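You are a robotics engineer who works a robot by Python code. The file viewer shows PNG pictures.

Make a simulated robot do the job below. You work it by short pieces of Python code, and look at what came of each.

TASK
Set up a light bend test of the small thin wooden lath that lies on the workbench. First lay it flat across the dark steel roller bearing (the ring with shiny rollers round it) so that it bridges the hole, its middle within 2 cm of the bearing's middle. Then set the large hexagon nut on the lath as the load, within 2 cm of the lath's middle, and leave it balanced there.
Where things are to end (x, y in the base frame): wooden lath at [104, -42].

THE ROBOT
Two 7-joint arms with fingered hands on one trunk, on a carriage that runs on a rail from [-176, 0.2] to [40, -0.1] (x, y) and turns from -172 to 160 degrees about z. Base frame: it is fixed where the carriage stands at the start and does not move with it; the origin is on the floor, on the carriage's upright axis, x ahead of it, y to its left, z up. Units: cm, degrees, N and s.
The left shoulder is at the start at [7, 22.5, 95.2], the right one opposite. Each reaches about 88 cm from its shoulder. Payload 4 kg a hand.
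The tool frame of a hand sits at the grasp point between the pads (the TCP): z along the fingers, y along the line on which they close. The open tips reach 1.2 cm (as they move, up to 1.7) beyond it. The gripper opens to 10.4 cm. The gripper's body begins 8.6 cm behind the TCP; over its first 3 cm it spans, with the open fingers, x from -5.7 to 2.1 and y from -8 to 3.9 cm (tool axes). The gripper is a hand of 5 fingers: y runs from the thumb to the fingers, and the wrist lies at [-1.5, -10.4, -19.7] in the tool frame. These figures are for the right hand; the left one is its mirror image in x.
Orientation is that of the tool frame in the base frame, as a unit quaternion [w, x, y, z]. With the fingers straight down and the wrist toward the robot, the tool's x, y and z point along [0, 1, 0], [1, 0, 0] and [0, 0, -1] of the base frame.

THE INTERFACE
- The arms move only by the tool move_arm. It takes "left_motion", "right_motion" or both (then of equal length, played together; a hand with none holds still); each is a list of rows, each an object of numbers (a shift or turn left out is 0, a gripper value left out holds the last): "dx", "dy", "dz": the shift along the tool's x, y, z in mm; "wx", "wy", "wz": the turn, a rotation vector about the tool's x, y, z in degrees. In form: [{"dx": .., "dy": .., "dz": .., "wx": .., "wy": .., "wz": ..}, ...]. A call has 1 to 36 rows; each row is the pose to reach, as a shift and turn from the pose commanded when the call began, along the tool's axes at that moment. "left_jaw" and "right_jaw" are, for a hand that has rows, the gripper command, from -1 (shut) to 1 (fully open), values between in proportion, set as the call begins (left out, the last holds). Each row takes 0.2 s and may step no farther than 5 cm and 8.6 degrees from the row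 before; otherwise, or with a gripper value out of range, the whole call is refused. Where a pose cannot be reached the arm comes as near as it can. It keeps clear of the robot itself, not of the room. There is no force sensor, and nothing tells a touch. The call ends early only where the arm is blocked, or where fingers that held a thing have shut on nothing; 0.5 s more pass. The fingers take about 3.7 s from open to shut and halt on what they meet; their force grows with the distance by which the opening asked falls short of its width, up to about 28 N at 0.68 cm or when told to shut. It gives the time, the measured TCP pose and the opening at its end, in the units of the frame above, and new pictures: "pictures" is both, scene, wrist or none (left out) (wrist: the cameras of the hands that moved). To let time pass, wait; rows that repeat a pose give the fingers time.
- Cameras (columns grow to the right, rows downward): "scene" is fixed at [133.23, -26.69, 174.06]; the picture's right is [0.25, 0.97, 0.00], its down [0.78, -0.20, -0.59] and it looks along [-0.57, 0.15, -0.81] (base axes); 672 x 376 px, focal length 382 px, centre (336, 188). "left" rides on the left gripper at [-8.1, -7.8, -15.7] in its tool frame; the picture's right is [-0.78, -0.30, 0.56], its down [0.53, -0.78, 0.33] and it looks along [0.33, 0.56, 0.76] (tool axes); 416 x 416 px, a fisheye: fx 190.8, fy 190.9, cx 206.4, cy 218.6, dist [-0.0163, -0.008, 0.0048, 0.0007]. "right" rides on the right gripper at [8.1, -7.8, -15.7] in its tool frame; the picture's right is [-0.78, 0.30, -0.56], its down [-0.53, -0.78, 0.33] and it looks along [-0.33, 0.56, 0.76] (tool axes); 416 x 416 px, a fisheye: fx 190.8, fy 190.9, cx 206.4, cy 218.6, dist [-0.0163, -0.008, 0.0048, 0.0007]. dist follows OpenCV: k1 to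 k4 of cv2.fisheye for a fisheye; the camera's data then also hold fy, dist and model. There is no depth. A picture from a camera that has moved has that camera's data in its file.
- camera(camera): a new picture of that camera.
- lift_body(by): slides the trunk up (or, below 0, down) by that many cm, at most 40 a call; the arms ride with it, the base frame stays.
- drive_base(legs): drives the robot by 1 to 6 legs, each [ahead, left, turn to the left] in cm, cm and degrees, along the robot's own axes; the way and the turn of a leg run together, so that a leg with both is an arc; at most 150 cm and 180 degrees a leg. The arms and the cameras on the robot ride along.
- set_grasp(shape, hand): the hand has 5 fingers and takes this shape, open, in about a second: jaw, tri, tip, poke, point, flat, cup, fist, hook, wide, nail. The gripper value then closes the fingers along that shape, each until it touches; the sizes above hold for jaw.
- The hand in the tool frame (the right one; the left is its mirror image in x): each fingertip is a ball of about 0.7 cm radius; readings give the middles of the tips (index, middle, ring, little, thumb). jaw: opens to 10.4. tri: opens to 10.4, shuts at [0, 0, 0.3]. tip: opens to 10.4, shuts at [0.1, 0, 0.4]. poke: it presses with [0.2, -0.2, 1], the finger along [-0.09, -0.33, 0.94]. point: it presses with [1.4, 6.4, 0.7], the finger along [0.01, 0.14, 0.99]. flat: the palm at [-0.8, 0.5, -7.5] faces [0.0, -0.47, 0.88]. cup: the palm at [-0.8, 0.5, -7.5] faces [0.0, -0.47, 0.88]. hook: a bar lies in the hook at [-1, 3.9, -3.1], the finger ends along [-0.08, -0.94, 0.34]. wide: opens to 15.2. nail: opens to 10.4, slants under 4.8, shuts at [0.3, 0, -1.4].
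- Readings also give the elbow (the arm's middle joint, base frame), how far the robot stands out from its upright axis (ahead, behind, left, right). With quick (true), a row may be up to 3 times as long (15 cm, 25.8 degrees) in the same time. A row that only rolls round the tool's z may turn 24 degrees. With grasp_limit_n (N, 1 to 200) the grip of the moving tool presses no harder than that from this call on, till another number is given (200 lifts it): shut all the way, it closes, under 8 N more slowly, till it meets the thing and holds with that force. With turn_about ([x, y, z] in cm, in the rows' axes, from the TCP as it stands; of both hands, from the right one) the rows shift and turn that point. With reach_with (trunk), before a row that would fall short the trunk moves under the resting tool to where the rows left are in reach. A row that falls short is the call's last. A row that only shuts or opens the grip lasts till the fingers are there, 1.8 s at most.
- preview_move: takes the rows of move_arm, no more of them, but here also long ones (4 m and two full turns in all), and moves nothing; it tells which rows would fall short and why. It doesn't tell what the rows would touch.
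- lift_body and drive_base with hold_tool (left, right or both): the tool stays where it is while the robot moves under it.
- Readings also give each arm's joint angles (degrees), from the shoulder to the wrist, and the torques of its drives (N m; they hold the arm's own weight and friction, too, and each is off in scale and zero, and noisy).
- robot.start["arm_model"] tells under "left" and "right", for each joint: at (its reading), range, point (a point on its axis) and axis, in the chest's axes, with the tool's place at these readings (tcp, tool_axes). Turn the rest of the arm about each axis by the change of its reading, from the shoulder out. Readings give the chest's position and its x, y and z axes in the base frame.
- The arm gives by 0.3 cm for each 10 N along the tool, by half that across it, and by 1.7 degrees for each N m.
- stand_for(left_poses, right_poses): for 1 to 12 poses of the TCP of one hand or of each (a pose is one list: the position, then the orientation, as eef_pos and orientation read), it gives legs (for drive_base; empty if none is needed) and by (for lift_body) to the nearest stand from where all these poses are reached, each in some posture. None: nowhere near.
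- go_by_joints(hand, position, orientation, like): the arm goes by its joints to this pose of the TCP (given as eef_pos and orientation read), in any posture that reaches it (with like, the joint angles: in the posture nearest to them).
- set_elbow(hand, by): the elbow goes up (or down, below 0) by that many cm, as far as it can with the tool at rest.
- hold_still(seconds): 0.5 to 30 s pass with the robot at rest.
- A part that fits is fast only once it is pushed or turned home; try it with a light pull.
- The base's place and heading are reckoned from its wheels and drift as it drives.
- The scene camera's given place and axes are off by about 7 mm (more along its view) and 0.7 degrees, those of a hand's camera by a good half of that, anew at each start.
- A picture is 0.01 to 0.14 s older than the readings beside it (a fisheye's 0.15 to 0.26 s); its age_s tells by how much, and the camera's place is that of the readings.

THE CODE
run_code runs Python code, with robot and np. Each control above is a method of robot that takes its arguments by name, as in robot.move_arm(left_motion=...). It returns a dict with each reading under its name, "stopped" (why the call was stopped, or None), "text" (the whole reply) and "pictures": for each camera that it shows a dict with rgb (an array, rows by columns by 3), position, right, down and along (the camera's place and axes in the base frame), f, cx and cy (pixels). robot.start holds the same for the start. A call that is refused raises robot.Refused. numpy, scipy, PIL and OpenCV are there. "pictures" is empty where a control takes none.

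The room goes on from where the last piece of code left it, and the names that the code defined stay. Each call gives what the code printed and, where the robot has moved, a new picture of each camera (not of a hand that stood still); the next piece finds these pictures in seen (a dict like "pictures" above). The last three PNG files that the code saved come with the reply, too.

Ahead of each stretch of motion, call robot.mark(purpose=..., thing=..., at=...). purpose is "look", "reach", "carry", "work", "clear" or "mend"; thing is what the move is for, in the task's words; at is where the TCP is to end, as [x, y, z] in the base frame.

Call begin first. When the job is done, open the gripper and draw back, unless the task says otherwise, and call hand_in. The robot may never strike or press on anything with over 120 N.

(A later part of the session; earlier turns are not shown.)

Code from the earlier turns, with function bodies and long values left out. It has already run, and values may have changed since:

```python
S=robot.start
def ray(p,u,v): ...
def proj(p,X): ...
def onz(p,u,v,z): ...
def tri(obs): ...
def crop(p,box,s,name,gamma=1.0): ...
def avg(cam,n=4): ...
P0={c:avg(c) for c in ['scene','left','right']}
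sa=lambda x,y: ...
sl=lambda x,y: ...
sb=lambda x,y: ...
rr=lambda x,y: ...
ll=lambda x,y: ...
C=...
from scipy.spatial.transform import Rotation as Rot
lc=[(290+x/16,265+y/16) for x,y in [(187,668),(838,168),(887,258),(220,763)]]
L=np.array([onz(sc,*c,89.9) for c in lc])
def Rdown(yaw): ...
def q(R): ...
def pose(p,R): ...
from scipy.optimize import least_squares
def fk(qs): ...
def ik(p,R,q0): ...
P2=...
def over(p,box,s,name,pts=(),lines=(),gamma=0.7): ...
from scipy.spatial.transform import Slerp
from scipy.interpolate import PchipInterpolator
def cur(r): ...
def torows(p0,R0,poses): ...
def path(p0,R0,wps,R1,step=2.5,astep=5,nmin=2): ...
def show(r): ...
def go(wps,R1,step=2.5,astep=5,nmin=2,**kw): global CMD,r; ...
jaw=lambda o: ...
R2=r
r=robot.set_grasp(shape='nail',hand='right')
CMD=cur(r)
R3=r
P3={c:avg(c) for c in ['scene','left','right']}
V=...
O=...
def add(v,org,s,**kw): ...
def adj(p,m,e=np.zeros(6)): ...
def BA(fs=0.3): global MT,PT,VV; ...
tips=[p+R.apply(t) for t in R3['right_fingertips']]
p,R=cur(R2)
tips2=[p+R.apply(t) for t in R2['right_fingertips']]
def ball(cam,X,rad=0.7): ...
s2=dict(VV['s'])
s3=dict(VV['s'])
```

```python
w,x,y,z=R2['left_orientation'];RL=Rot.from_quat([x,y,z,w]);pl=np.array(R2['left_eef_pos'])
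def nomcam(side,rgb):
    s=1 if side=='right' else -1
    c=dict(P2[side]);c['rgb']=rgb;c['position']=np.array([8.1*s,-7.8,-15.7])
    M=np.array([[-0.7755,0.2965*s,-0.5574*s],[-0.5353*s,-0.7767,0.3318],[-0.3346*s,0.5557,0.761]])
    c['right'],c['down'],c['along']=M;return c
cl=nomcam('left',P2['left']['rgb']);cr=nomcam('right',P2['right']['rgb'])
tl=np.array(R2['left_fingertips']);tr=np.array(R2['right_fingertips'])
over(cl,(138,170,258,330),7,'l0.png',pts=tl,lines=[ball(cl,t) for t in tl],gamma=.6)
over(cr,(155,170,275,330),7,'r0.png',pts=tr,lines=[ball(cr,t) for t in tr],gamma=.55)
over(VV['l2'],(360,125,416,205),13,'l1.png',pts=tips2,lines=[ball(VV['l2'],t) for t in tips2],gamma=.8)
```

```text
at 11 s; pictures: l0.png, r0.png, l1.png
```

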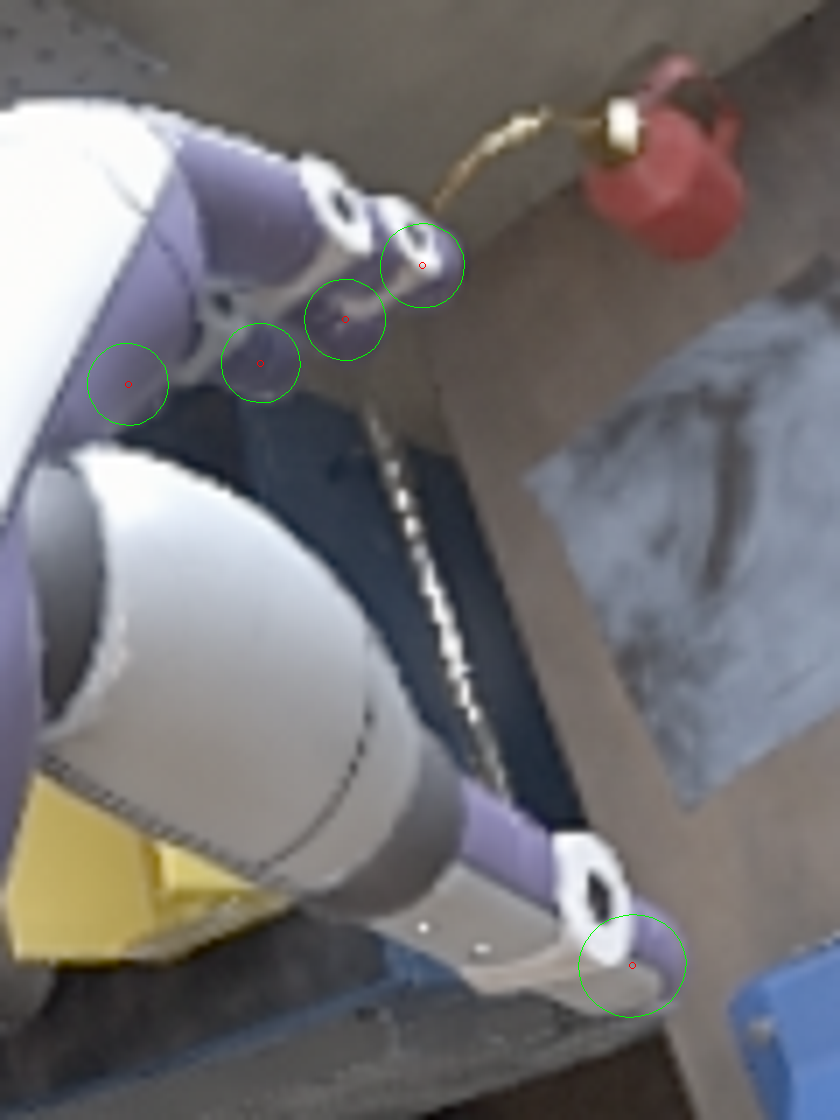

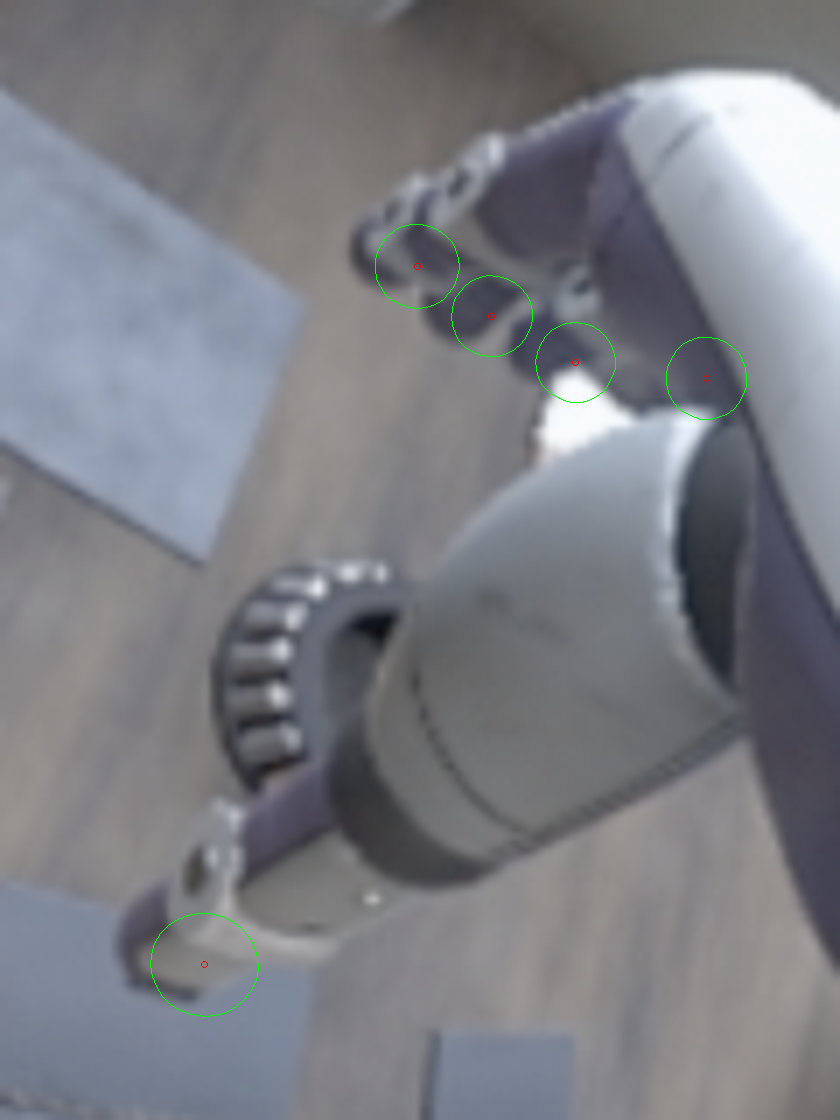

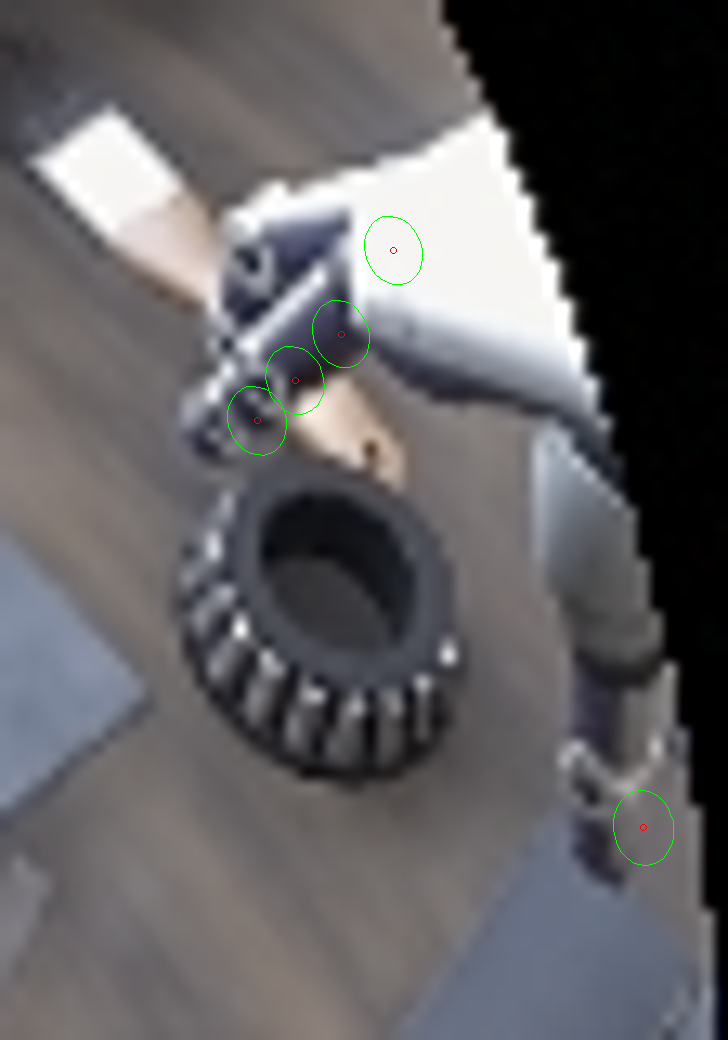

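```python
TO=[] # own tips: side, tool point, pixel
for t,(x,y) in zip(tr[[0,1,2,4]],[(391,247),(463,302),(547,346),(171,946)]):TO.append(('right',t,(155+x/7,170+y/7)))
for t,(x,y) in zip(np.array(R3['right_fingertips'])[[0,4]],[(823,353),(724,680)]):TO.append(('right',t,(120+x/9,190+y/9)))
for t,(x,y) in zip(tl[[0,1,2,4]],[(422,265),(346,320),(261,362),(630,965)]):TO.append(('left',t,(138+x/7,170+y/7)))
XO=[] # tips of right hand seen by others: view, hand view, tool point, pixel
for t,(x,y) in zip(tr[:4],[(805,625),(685,660),(560,670),(425,615)]):XO.append(('s','r2',t,(225+x/12,195+y/12)))
for t,(x,y) in zip(tr[[0,4]],[(212,428),(603,848)]):XO.append(('l2','r2',t,(360+x/13,125+y/13)))
NC={'right':cr,'left':cl}
def Mof(c):return np.array([c['right'],c['down'],c['along']]).T
def toolpose(c):
    Rm=Mof(c)@np.linalg.inv(Mof(cr));return c['position']-Rm@cr['position'],Rot.from_matrix(Rm)
def BA(fs=0.3,only=None):
    global MT,PT,VV,HP
    names=sorted({o[1] for o in O});vs=list(V);cams=['scene','right','left']
    X0=np.array([tri([(V[o[0]][0],o[2],o[3]) for o in O if o[1]==n])[0] for n in names])
    sig=np.r_[[.5,.5,.8,.5,.5,.5,fs],[.25,.25,.4,.3,.3,.3,fs]*2,[.3,.1,.01,.01,.01,.2],[.08,.08,.08,.15,.15,.15]*len(vs)]
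    def unpack(x):
        mt={c:x[7*i:7*i+7] for i,c in enumerate(cams)};dr=x[21:27]
        vv={v:adj(V[v][0],mt[V[v][1]],x[27+6*i:33+6*i]+dr*V[v][2]) for i,v in enumerate(vs)}
        hp={v:toolpose(adj(V[v][0],np.zeros(6),x[27+6*i:33+6*i]+dr*V[v][2])) for i,v in enumerate(vs) if V[v][1]=='right'}
        return mt,vv,dict(zip(names,x[len(sig):].reshape(-1,3))),hp
    def f(x):
        mt,vv,pt,hp=unpack(x);nc={s:adj(NC[s],mt[s]) for s in NC}
        return np.r_[np.concatenate([(proj(vv[v],pt[k])-[a,b])/0.35 for v,k,a,b in O]),
          np.concatenate([(proj(nc[s],t)-uv)/0.6 for s,t,uv in TO]),
          np.concatenate([(proj(vv[v],hp[h][0]+hp[h][1].apply(t))-uv)/0.9 for v,h,t,uv in XO]),x[:len(sig)]/sig]
    s=least_squares(f,np.r_[np.zeros(len(sig)),X0.ravel()]);MT,VV,PT,HP=unpack(s.x)
    sd=np.sqrt(np.diag(np.linalg.inv(s.jac.T@s.jac)))[len(sig):].reshape(-1,3)
    print('rms',np.sqrt(np.mean(s.fun[:2*len(O)]**2))*.35,MT,'drift',s.x[21:27],'\ntips res',s.fun[2*len(O):-len(sig)])
    print({k:v[0] for k,v in HP.items()})
    for n,d in zip(names,sd):
        if only is None or n.startswith(only):print(n,PT[n],d)
BA()
Lc=np.mean([PT['L%d'%i] for i in range(4)],0);print(Lc)
over(VV['r3'],(20,230,200,400),6,'r0.png')
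over(VV['r3'],(80,95,210,215),8,'r1.png')
```

```text
rms 0.22492890724665135 {'scene': array([ 0.74, -0.26,  0.68, -0.38, -0.96,  0.26, -0.  ]), 'right': array([ 0.39,  0.28, -0.29,  0.11,  0.2 ,  0.18, -0.09]), 'left': array([ 0.01,  0.11,  0.01,  0.28,  0.  , -0.08, -0.02])} drift [-0.43  0.02  0.    0.   -0.   -0.  ] 
tips res [-0.67  1.47  0.    0.17 -0.1   0.53  0.75 -1.82  1.99  1.16 -0.46 -0.12
 -0.04  0.15 -0.31 -0.08 -0.2   0.22  0.36  0.1   0.07 -1.29  0.5  -0.75
  0.85 -0.68  1.53  0.6   0.59  0.18 -0.   -1.21]
{'r0': array([ 58.29, -27.35, 115.17]), 'r2': array([ 95.72, -27.4 , 115.13]), 'r3': array([101.58, -22.1 ,  96.69])}
L0 [103.52 -27.84  90.17] [0.12 0.11 0.22]
L1 [ 98.66 -17.25  90.08] [0.11 0.09 0.2 ]
L2 [100.25 -16.95  90.29] [0.11 0.09 0.19]
L3 [104.95 -27.66  90.26] [0.12 0.11 0.22]
blkFL [ 93.77 -14.81  93.26] [0.09 0.08 0.16]
blkFR [ 94.99 -28.71  93.13] [0.1  0.1  0.16]
blkNL [ 84.87 -15.57  93.12] [0.1  0.09 0.16]
blkNR [ 86.06 -29.51  93.16] [0.11 0.1  0.17]
brg [104.25 -42.34  92.95] [0.12 0.13 0.17]
cloth [102.1   10.63  89.53] [0.14 0.13 0.21]
nut [91.52 14.26 90.95] [0.14 0.13 0.21]
plFL [118.12 -19.27  90.05] [0.14 0.11 0.18]
plFR [118.42 -35.25  89.73] [0.25 0.17 0.28]
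plNL [106.24 -19.22  89.88] [0.12 0.1  0.17]
plNR [106.21 -35.22  89.9 ] [0.12 0.12 0.17]
ruFL [115.13   2.92  90.57] [0.15 0.13 0.19]
ruFR [114.95 -13.    90.59] [0.13 0.1  0.17]
ruNL [103.23   2.91  90.51] [0.13 0.12 0.19]
ruNR [103.11 -12.96  90.49] [0.11 0.09 0.17]
spFL [ 90.99 -16.86  93.47] [0.09 0.08 0.16]
spFR [ 92.74 -26.78  93.41] [0.1  0.09 0.16]
spNL [ 87.08 -17.55  93.37] [0.1  0.09 0.16]
spNR [ 88.81 -27.39  93.49] [0.1  0.1  0.16]
spot [ 90.35 -24.62  93.51] [0.09 0.09 0.19]
[101.84 -22.42  90.2 ]
at 11 s; pictures: r0.png, r1.png
```

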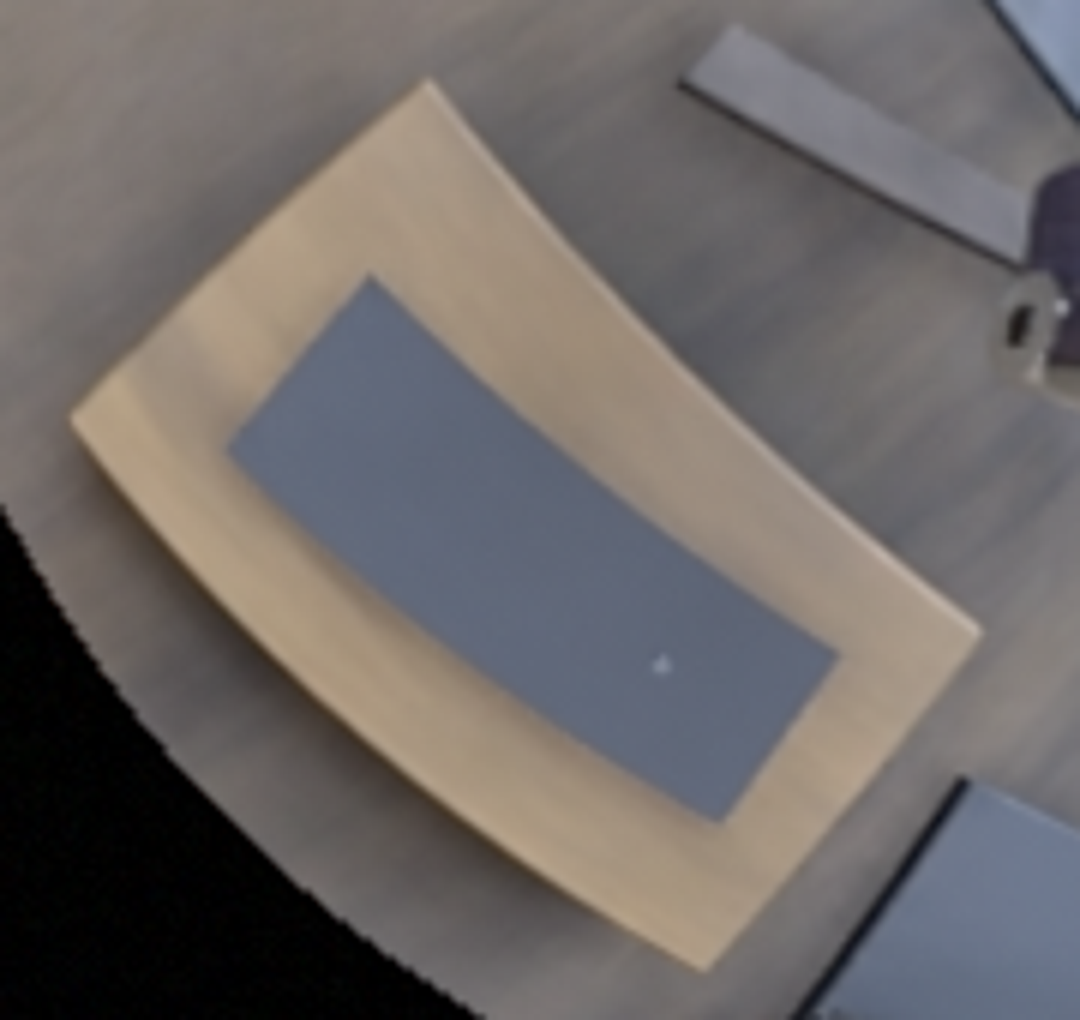

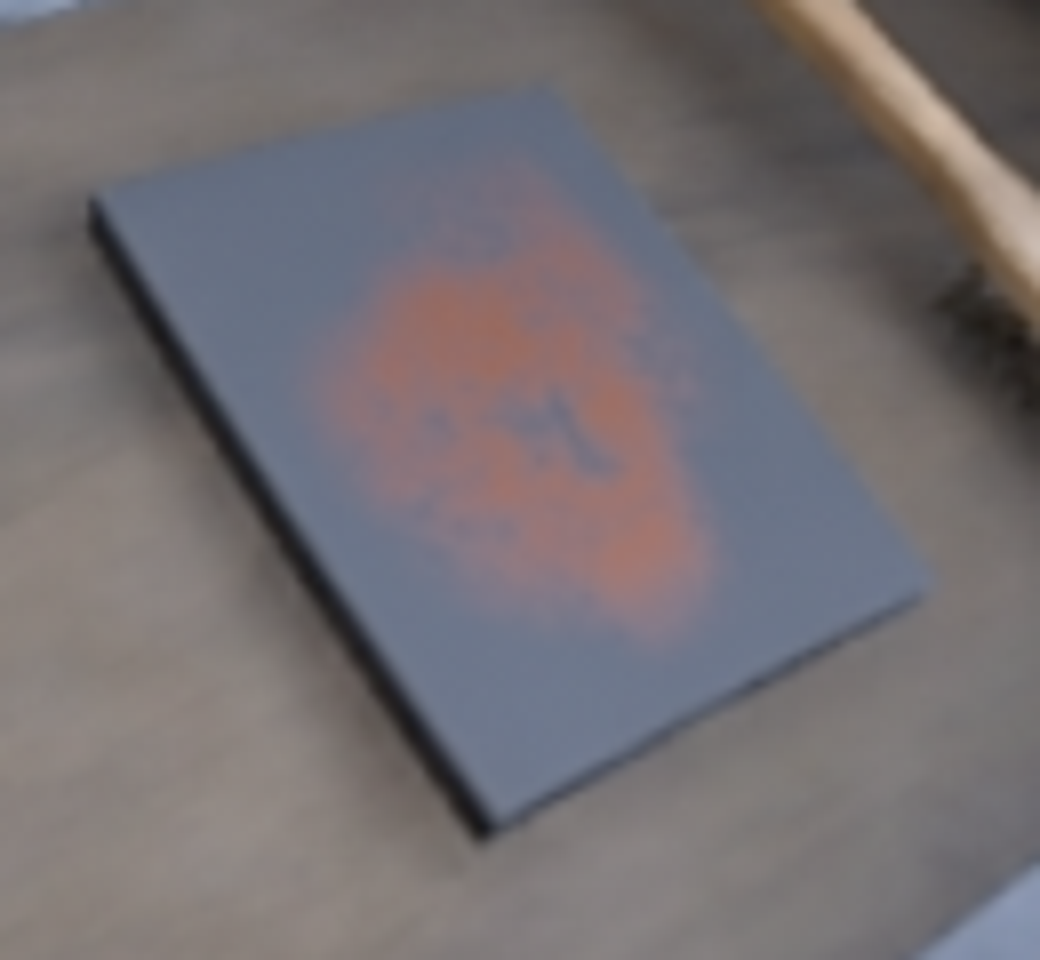

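```python
add('r3',(20,230),6,blkNL=(70,418),blkNR=(706,972),spNL=(226,447));add('r3',(80,95),8,ruNL=(97,194),ruFL=(551,86))
RG=Rdown(24.2);off=np.array([0.22,-0.05,0])
G=np.array([101.85,-22.45,0])-RG.apply(off)
go([[G[0],G[1],90.3]],RG,step=2)
R4=r;P4={c:avg(c) for c in ['right']}
c4=adj(P4['right'],MT['right']);p,R=toolpose(P4['right']);print(p)
tips=[p+R.apply(t) for t in r['right_fingertips']]
over(c4,(110,170,290,330),6.5,'r0.png',pts=[PT['L%d'%i] for i in range(4)]+[PT['plNL'],PT['ruNR'],Lc],lines=[ball(c4,tips[i]) for i in (0,4)]+[[tips[i],np.r_[tips[i][:2],89.6]] for i in (0,4)])
```

```text
None t 12.2 pos [101.88, -22.8, 90.47] q [-0.002, 0.542, 0.84, -0.003] open 2.66 
 tips [[0.17, 1.98, -1.41], [-0.92, -0.42, -4.68], [-2.52, -0.72, -5.64], [-3.66, -0.9, -6.23], [0.22, -2.08, -1.46]] 
 q [55.0, 43.5, -54.0, 87.8, 58.0, -62.4, 11.3] tau [17.41, 3.15, 7.58, 1.84, 0.01, 0.52, 0.32] elbow [66.01, -44.85, 106.58] chest [37.12, 0.01, 120.25]
 err [-0.11 -0.17  0.17] [-0.16  0.38  0.14]
[101.96 -22.67  90.31]
at 12 s; pictures: scene, right, r0.png
```

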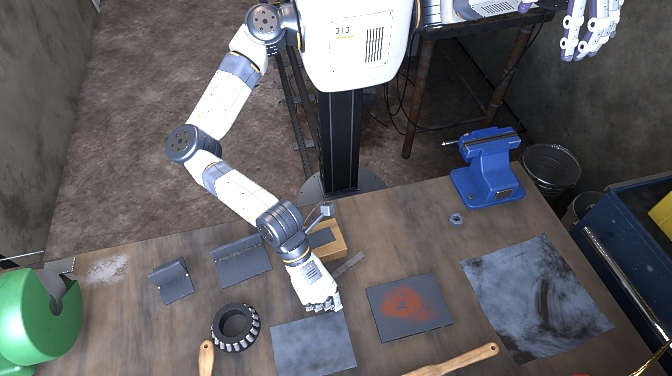

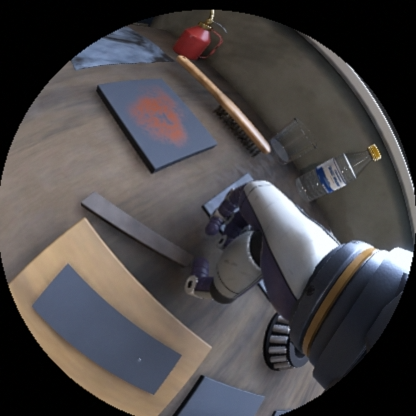

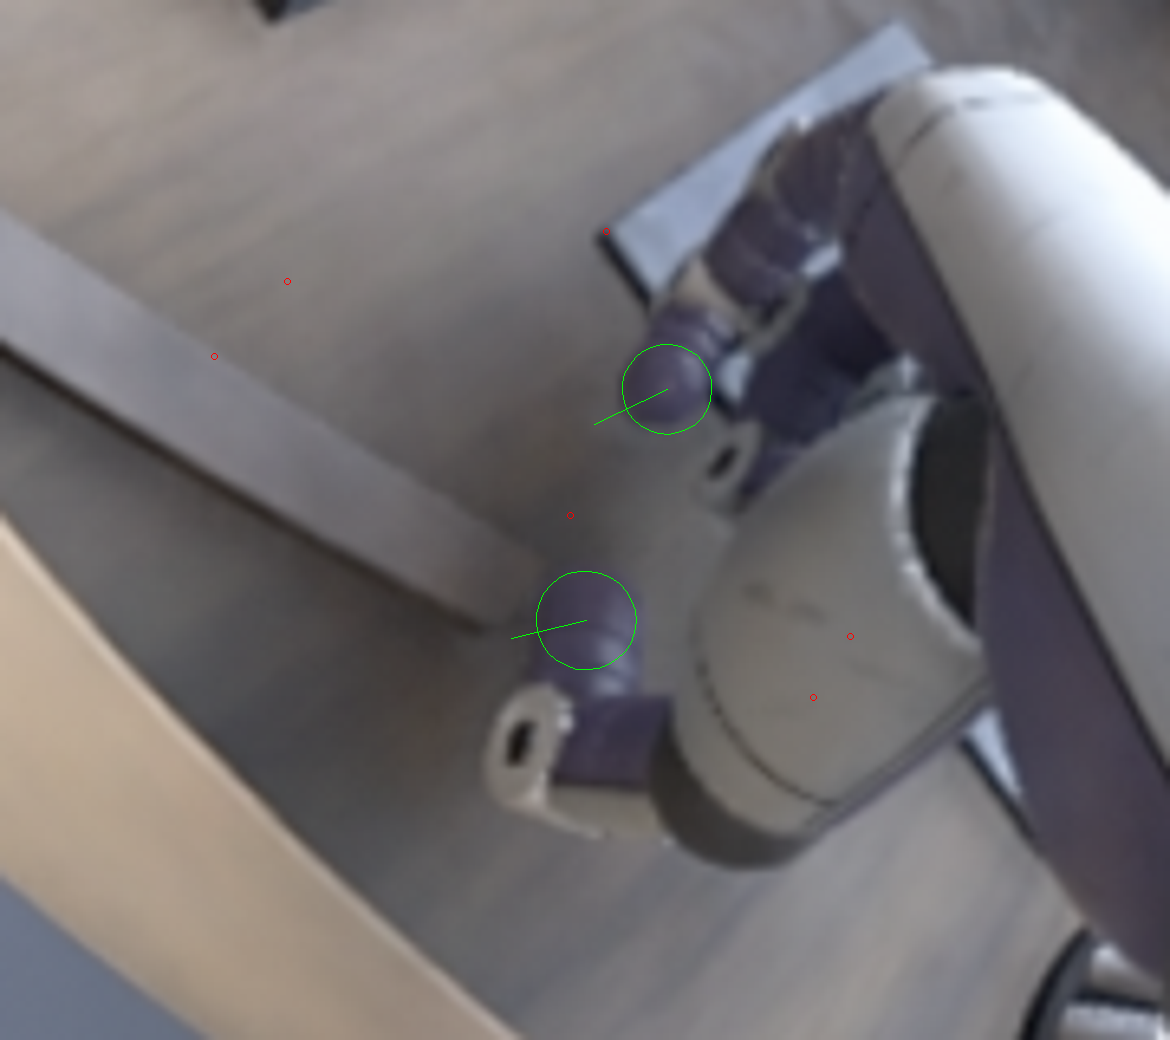

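```python
P4={c:avg(c) for c in ['right','scene','left']}
c4=adj(P4['right'],MT['right']);s4=dict(VV['s']);s4['rgb']=P4['scene']['rgb']
over(c4,(60,150,230,300),7,'r0.png',pts=[PT[k] for k in PT])
over(s4,(310,230,380,295),15,'s_a.png')
over(c4,(0,200,220,416),5,'r1.png',pts=[PT[k] for k in PT])
```

```text
at 12 s; pictures: r0.png, s_a.png, r1.png
```

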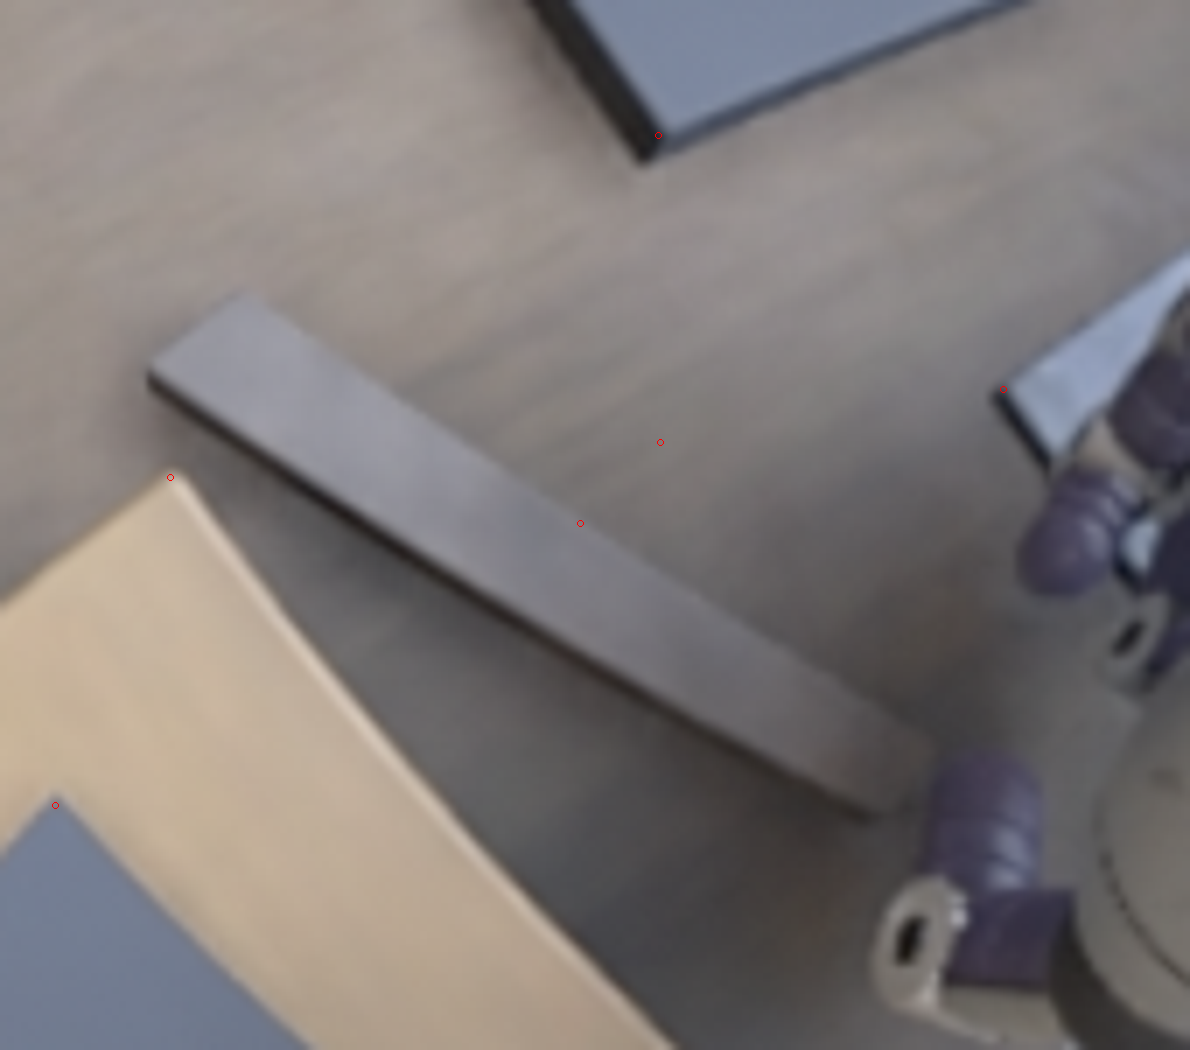

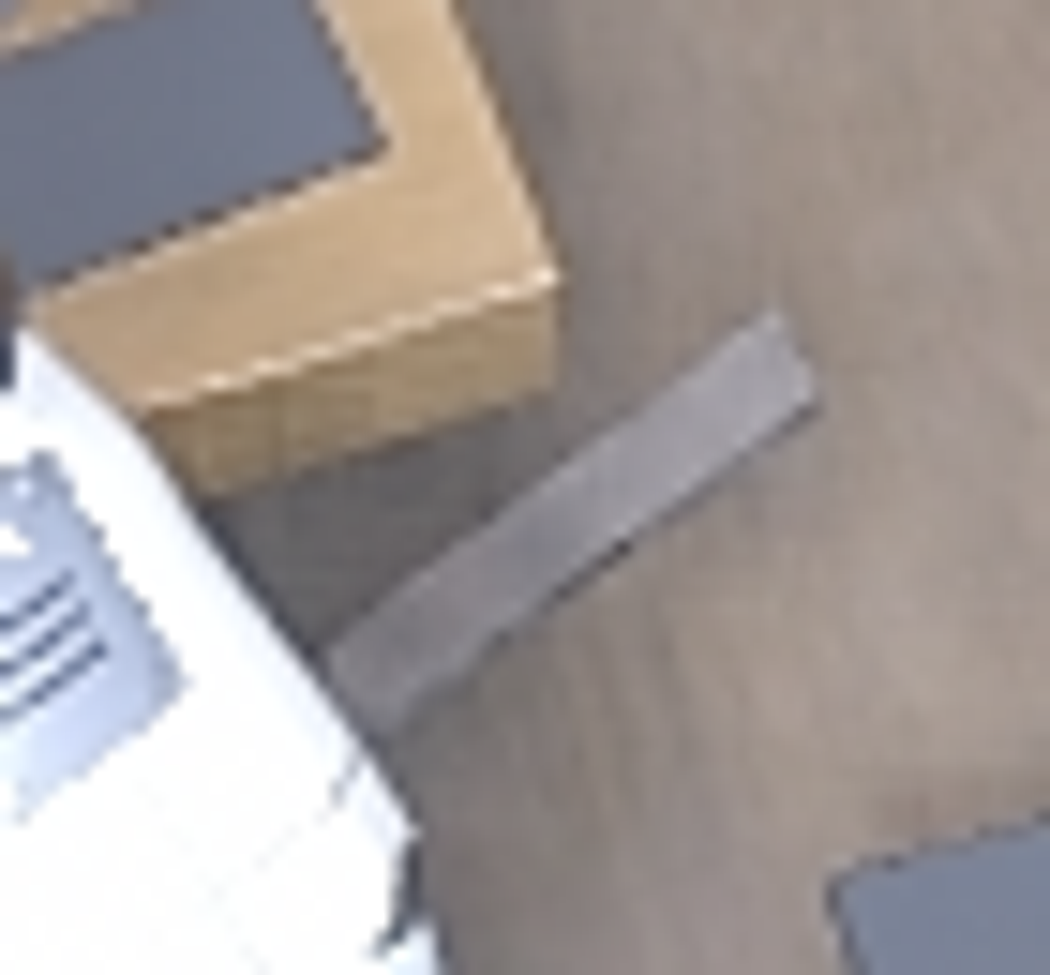

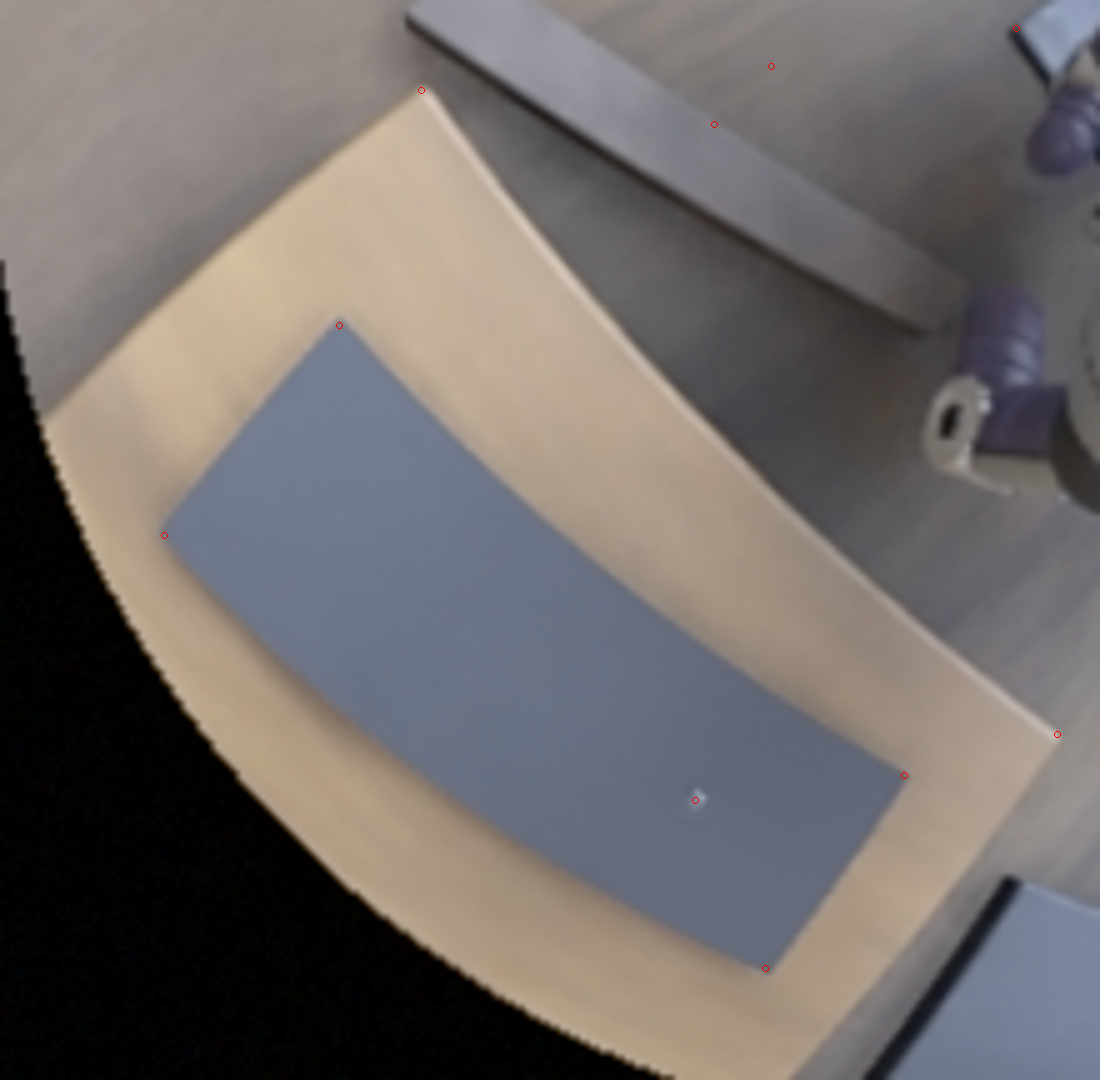

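```python
V['r4']=(P4['right'],'right',0)
add('r4',(60,150),7,ruNR=(663,135),plNL=(1004,388),blkFL=(174,467),spFL=(57,790),M1=(148,368),M2=(246,289))
add('r4',(0,200),5,blkFR=(1063,736),spFR=(908,775),spNR=(768,975),spNL=(160,531),spot=(698,797))
add('s',(310,230),15,M1=(775,308),M2=(820,392))
BA(only=('M','L','blk','brg','nut','pl','ru','cl'))
c4=VV['r4']
for z in (90.0,90.15):
    M=np.array([onz(c4,60+x/7,150+y/7,z) for x,y in [(880,812),(148,368),(246,289),(938,742)]]);d=(M[1]+M[2]-M[0]-M[3])/2
    print(M,M.mean(0),np.linalg.norm(d),np.degrees(np.arctan2(d[1],d[0])),np.linalg.norm(M[1]-M[2]),np.linalg.norm(M[0]-M[3]))
for z in (89.4,89.6,89.8):print(z,(proj(c4,np.r_[PT['ruNR'][:2],z])-[60,150])*7,(proj(c4,np.r_[PT['M1'][:2],z])-[60,150])*7,(proj(VV['s'],np.r_[PT['blkFL'][:2],z])-[310,230])*15)
# thumb outline in the tool frame
ct=adj(cr,MT['right'])
def onx(c,u,v,x):
    o,d=ray(c,u,v);return o+d*(x-o[0])/d[0]
for nm,(x,y),xs in [('joint face',(910,940),(0.9,1.1,1.3)),('rim',(878,985),(1.1,)),('rim',(915,1015),(1.1,)),('rim',(880,905),(1.1,)),('back',(1000,1045),(0.6,))]:
    for xx in xs:print(nm,onx(ct,60+x/7,150+y/7,xx))
l4=dict(VV['l2']);l4['rgb']=P4['left']['rgb']
over(l4,(325,165,410,250),12,'l0.png')
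```

```text
rms 0.5111638829474358 {'scene': array([ 0.86, -0.65,  0.87, -0.71, -1.08,  0.26, -0.03]), 'right': array([ 0.45,  0.33, -0.34,  0.24,  0.06,  0.28,  0.1 ]), 'left': array([ 0.01,  0.13,  0.02,  0.33, -0.  , -0.07,  0.09])} drift [-0.44  0.03 -0.    0.   -0.   -0.05] 
tips res [-0.71  1.54  0.    0.22 -0.07  0.55  0.72 -1.95  1.88  1.09 -0.58 -0.29
 -0.07  0.11 -0.37 -0.09 -0.28  0.23  0.43  0.24 -0.11 -1.35  0.29 -0.82
  0.63 -0.75  1.27  0.57  0.76  0.06  0.23 -1.32]
{'r0': array([ 58.25, -27.38, 115.16]), 'r2': array([ 95.71, -27.43, 115.17]), 'r3': array([101.6 , -22.11,  96.71]), 'r4': array([101.94, -22.58,  90.26])}
L0 [103.59 -27.91  90.03] [0.11 0.1  0.2 ]
L1 [ 98.74 -17.25  89.93] [0.09 0.08 0.18]
L2 [100.33 -16.96  90.18] [0.1  0.08 0.17]
L3 [105.02 -27.73  90.13] [0.11 0.1  0.2 ]
M1 [ 94.56 -12.38  90.59] [0.09 0.09 0.19]
M2 [ 96.18 -12.14  90.76] [0.09 0.09 0.17]
blkFL [ 93.8  -14.77  93.31] [0.08 0.07 0.14]
blkFR [ 95.04 -28.77  93.03] [0.08 0.08 0.13]
blkNL [ 84.92 -15.58  93.05] [0.08 0.07 0.14]
blkNR [ 86.1  -29.58  93.07] [0.09 0.09 0.14]
brg [104.31 -42.43  92.84] [0.11 0.12 0.15]
cloth [102.18  10.55  89.47] [0.13 0.12 0.18]
nut [91.61 14.18 90.87] [0.13 0.12 0.19]
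plFL [118.19 -19.33  89.99] [0.13 0.1  0.16]
plFR [118.5  -35.3   89.64] [0.24 0.16 0.26]
plNL [106.31 -19.18  89.8 ] [0.1  0.08 0.14]
plNR [106.29 -35.3   89.77] [0.11 0.1  0.15]
ruFL [115.18   2.87  90.59] [0.13 0.11 0.16]
ruFR [115.02 -13.03  90.55] [0.12 0.09 0.15]
ruNL [103.28   2.88  90.51] [0.11 0.1  0.16]
ruNR [103.16 -12.94  90.49] [0.1  0.07 0.14]
[[ 99.64 -22.75  90.  ]
 [ 94.73 -12.29  90.  ]
 [ 96.47 -11.98  90.  ]
 [101.08 -22.59  90.  ]] [ 97.98 -17.4   90.  ] 11.56003232429631 114.29494739414659 1.7596087674131649 1.4469595807539943
[[ 99.56 -22.72  90.15]
 [ 94.7  -12.35  90.15]
 [ 96.42 -12.04  90.15]
 [100.99 -22.56  90.15]] [ 97.92 -17.42  90.15] 11.454622075227846 114.29494739414665 1.7435637605106842 1.4337654680110212
89.4 [641.55 175.28] [141.22 398.7 ] [566.26 374.72]
89.6 [645.7  168.68] [140.8  392.59] [566.33 369.28]
89.8 [649.93 161.99] [140.39 386.36] [566.4  363.83]
joint face [ 0.9  -4.32 -2.2 ]
joint face [ 1.1  -4.43 -2.61]
joint face [ 1.3  -4.54 -3.02]
rim [ 1.1  -4.99 -2.23]
rim [ 1.1  -5.38 -3.35]
rim [ 1.1 -3.9 -1.5]
back [ 0.6  -5.52 -4.38]
at 12 s; pictures: l0.png
```

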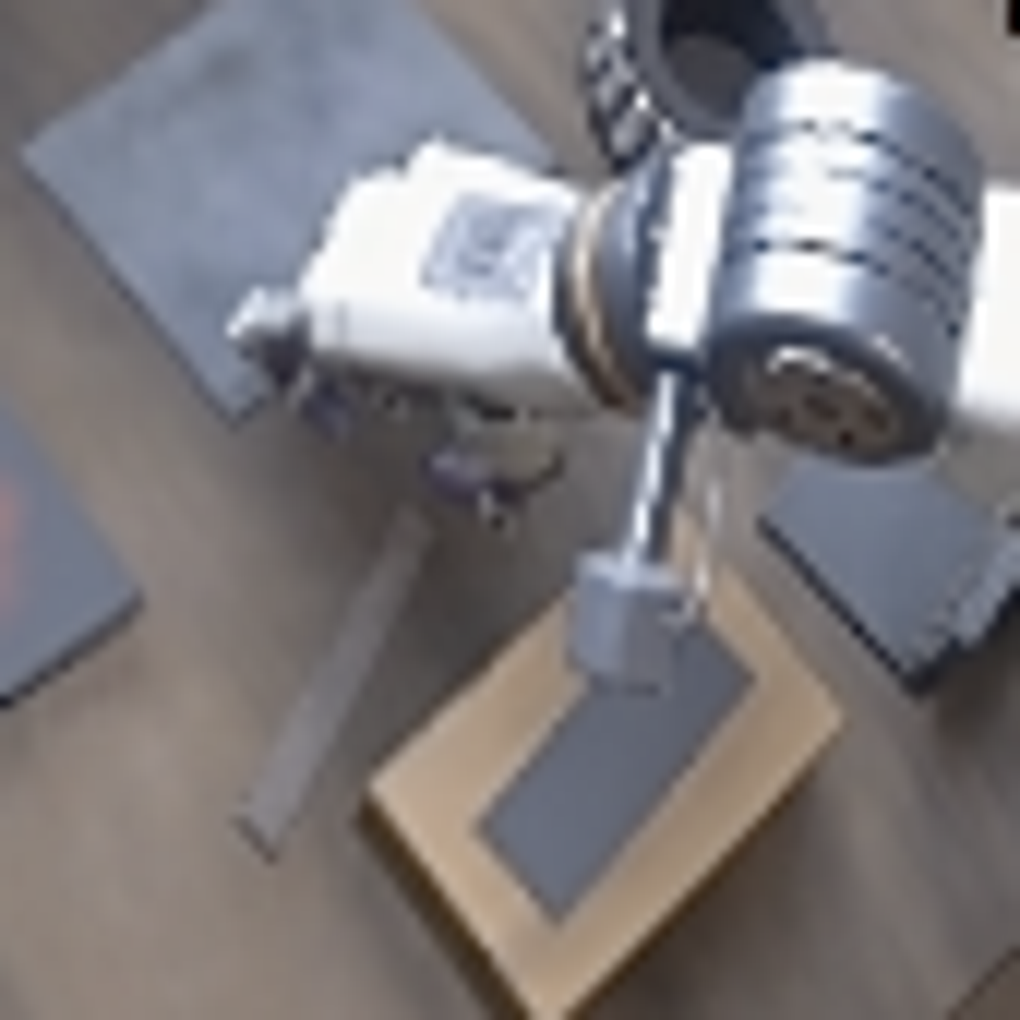

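```python
res=sorted([(float(np.linalg.norm(proj(VV[v],PT[k])-[a,b])),v,k,proj(VV[v],PT[k])-[a,b]) for v,k,a,b in O],key=lambda t:-t[0])
for x in res[:10]:print(x)
for x,y in [(775,308),(820,392),(330,660),(385,728)]:print(onz(VV['s'],310+x/15,230+y/15,90.05))
for x,y in [(240,820),(274,850),(405,510),(437,535)]:print(onz(VV['l2'],325+x/12,165+y/12,90.05))
for c in ['scene','right','left']:
    a=robot.camera(camera=c)['pictures'][c];print(c,a['age_s'],np.abs(a['rgb']-P4[c]['rgb']).mean())
```

```text
(4.45412631970206, 's', 'M2', array([-3.49,  2.76]))
(4.400056603889536, 's', 'M1', array([-3.39,  2.81]))
(1.7694117063500163, 'r4', 'M2', array([-1.31, -1.18]))
(1.691140623421123, 'r4', 'M1', array([-1.31, -1.07]))
(0.9431292237071558, 's', 'spNR', array([ 0.27, -0.9 ]))
(0.8110811489784344, 's', 'spNL', array([ 0.37, -0.72]))
(0.8105885242739325, 's', 'spFL', array([ 0.5 , -0.64]))
(0.8065073755842628, 'r4', 'plNL', array([0.54, 0.6 ]))
(0.8064637146495088, 'r2', 'ruFL', array([0.45, 0.67]))
(0.8064095978679632, 'r4', 'spFL', array([0.39, 0.71]))
[ 93.81 -11.31  90.05]
[ 95.4  -11.03  90.05]
[ 97.84 -19.64  90.05]
[ 99.12 -19.08  90.05]
[ 95.88 -11.69  90.05]
[ 94.51 -12.09  90.05]
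[100.42 -22.16  90.05]
[ 99.15 -22.55  90.05]
scene 0.016 0.7040346114066194
right 0.241 0.7187369984282544
left 0.189 4.786430404031065
at 12 s; pictures: none, as the robot has not moved
```

```python
O=[o for o in O if not o[1].startswith('M')]
r=robot.hold_still(seconds=1.0);show(r)
P5={c:avg(c) for c in ['right','scene','left']}
BA(only=('L','blk','brg','nut','pl','ru','cl'))
c5=adj(P5['right'],MT['right']);s5=dict(VV['s']);s5['rgb']=P5['scene']['rgb']
over(c5,(30,130,230,300),6,'r0.png',pts=[PT[k] for k in PT])
over(s5,(315,220,390,290),15,'s_a.png')
```

```text
None t 13.2 pos [101.88, -22.81, 90.51] q [-0.002, 0.542, 0.84, -0.003] open 2.66 
 tips [[0.17, 1.98, -1.41], [-0.92, -0.42, -4.68], [-2.52, -0.72, -5.64], [-3.66, -0.9, -6.23], [0.22, -2.08, -1.46]] 
 q [55.1, 43.5, -54.0, 87.8, 58.0, -62.5, 11.3] tau [16.3, 3.04, 6.89, 1.68, 0.05, 0.57, 0.19] elbow [66.01, -44.85, 106.58] chest [37.12, 0.01, 120.25]
rms 0.22783714270774127 {'scene': array([ 0.74, -0.29,  0.71, -0.4 , -0.96,  0.27,  0.  ]), 'right': array([ 0.37,  0.32, -0.3 ,  0.21,  0.25,  0.18, -0.04]), 'left': array([ 0.  ,  0.12,  0.01,  0.3 ,  0.01, -0.1 ,  0.  ])} drift [-0.37  0.03  0.    0.    0.   -0.01] 
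tips res [-0.69  1.5  -0.03  0.22 -0.13  0.59  0.78 -1.83  2.01  1.11 -0.41 -0.22
 -0.03  0.15 -0.32 -0.08 -0.21  0.22  0.34  0.15  0.03 -1.27  0.45 -0.74
  0.8  -0.66  1.46  0.62  0.63  0.3   0.04 -1.07]
{'r0': array([ 58.34, -27.35, 115.16]), 'r2': array([ 95.71, -27.39, 115.14]), 'r3': array([101.59, -22.1 ,  96.74]), 'r4': array([101.96, -22.67,  90.27])}
L0 [103.54 -27.82  90.23] [0.11 0.1  0.2 ]
L1 [ 98.69 -17.24  90.13] [0.09 0.08 0.18]
L2 [100.27 -16.95  90.35] [0.1  0.08 0.17]
L3 [104.96 -27.64  90.32] [0.11 0.1  0.2 ]
blkFL [ 93.8  -14.81  93.32] [0.08 0.07 0.14]
blkFR [ 95.01 -28.69  93.22] [0.08 0.08 0.13]
blkNL [ 84.93 -15.58  93.14] [0.08 0.07 0.14]
blkNR [ 86.11 -29.5   93.22] [0.09 0.09 0.14]
brg [104.26 -42.3   93.02] [0.11 0.12 0.14]
cloth [102.12  10.61  89.57] [0.13 0.12 0.18]
nut [91.55 14.23 90.99] [0.13 0.12 0.19]
plFL [118.13 -19.27  90.13] [0.13 0.09 0.16]
plFR [118.42 -35.21  89.83] [0.24 0.15 0.26]
plNL [106.25 -19.21  89.91] [0.1  0.07 0.14]
plNR [106.22 -35.2   89.97] [0.11 0.1  0.15]
ruFL [115.14   2.9   90.64] [0.13 0.11 0.16]
ruFR [114.96 -13.    90.66] [0.12 0.09 0.15]
ruNL [103.24   2.9   90.54] [0.11 0.1  0.16]
ruNR [103.15 -12.98  90.51] [0.1  0.07 0.14]
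at 13 s; pictures: scene, r0.png, s_a.png
```

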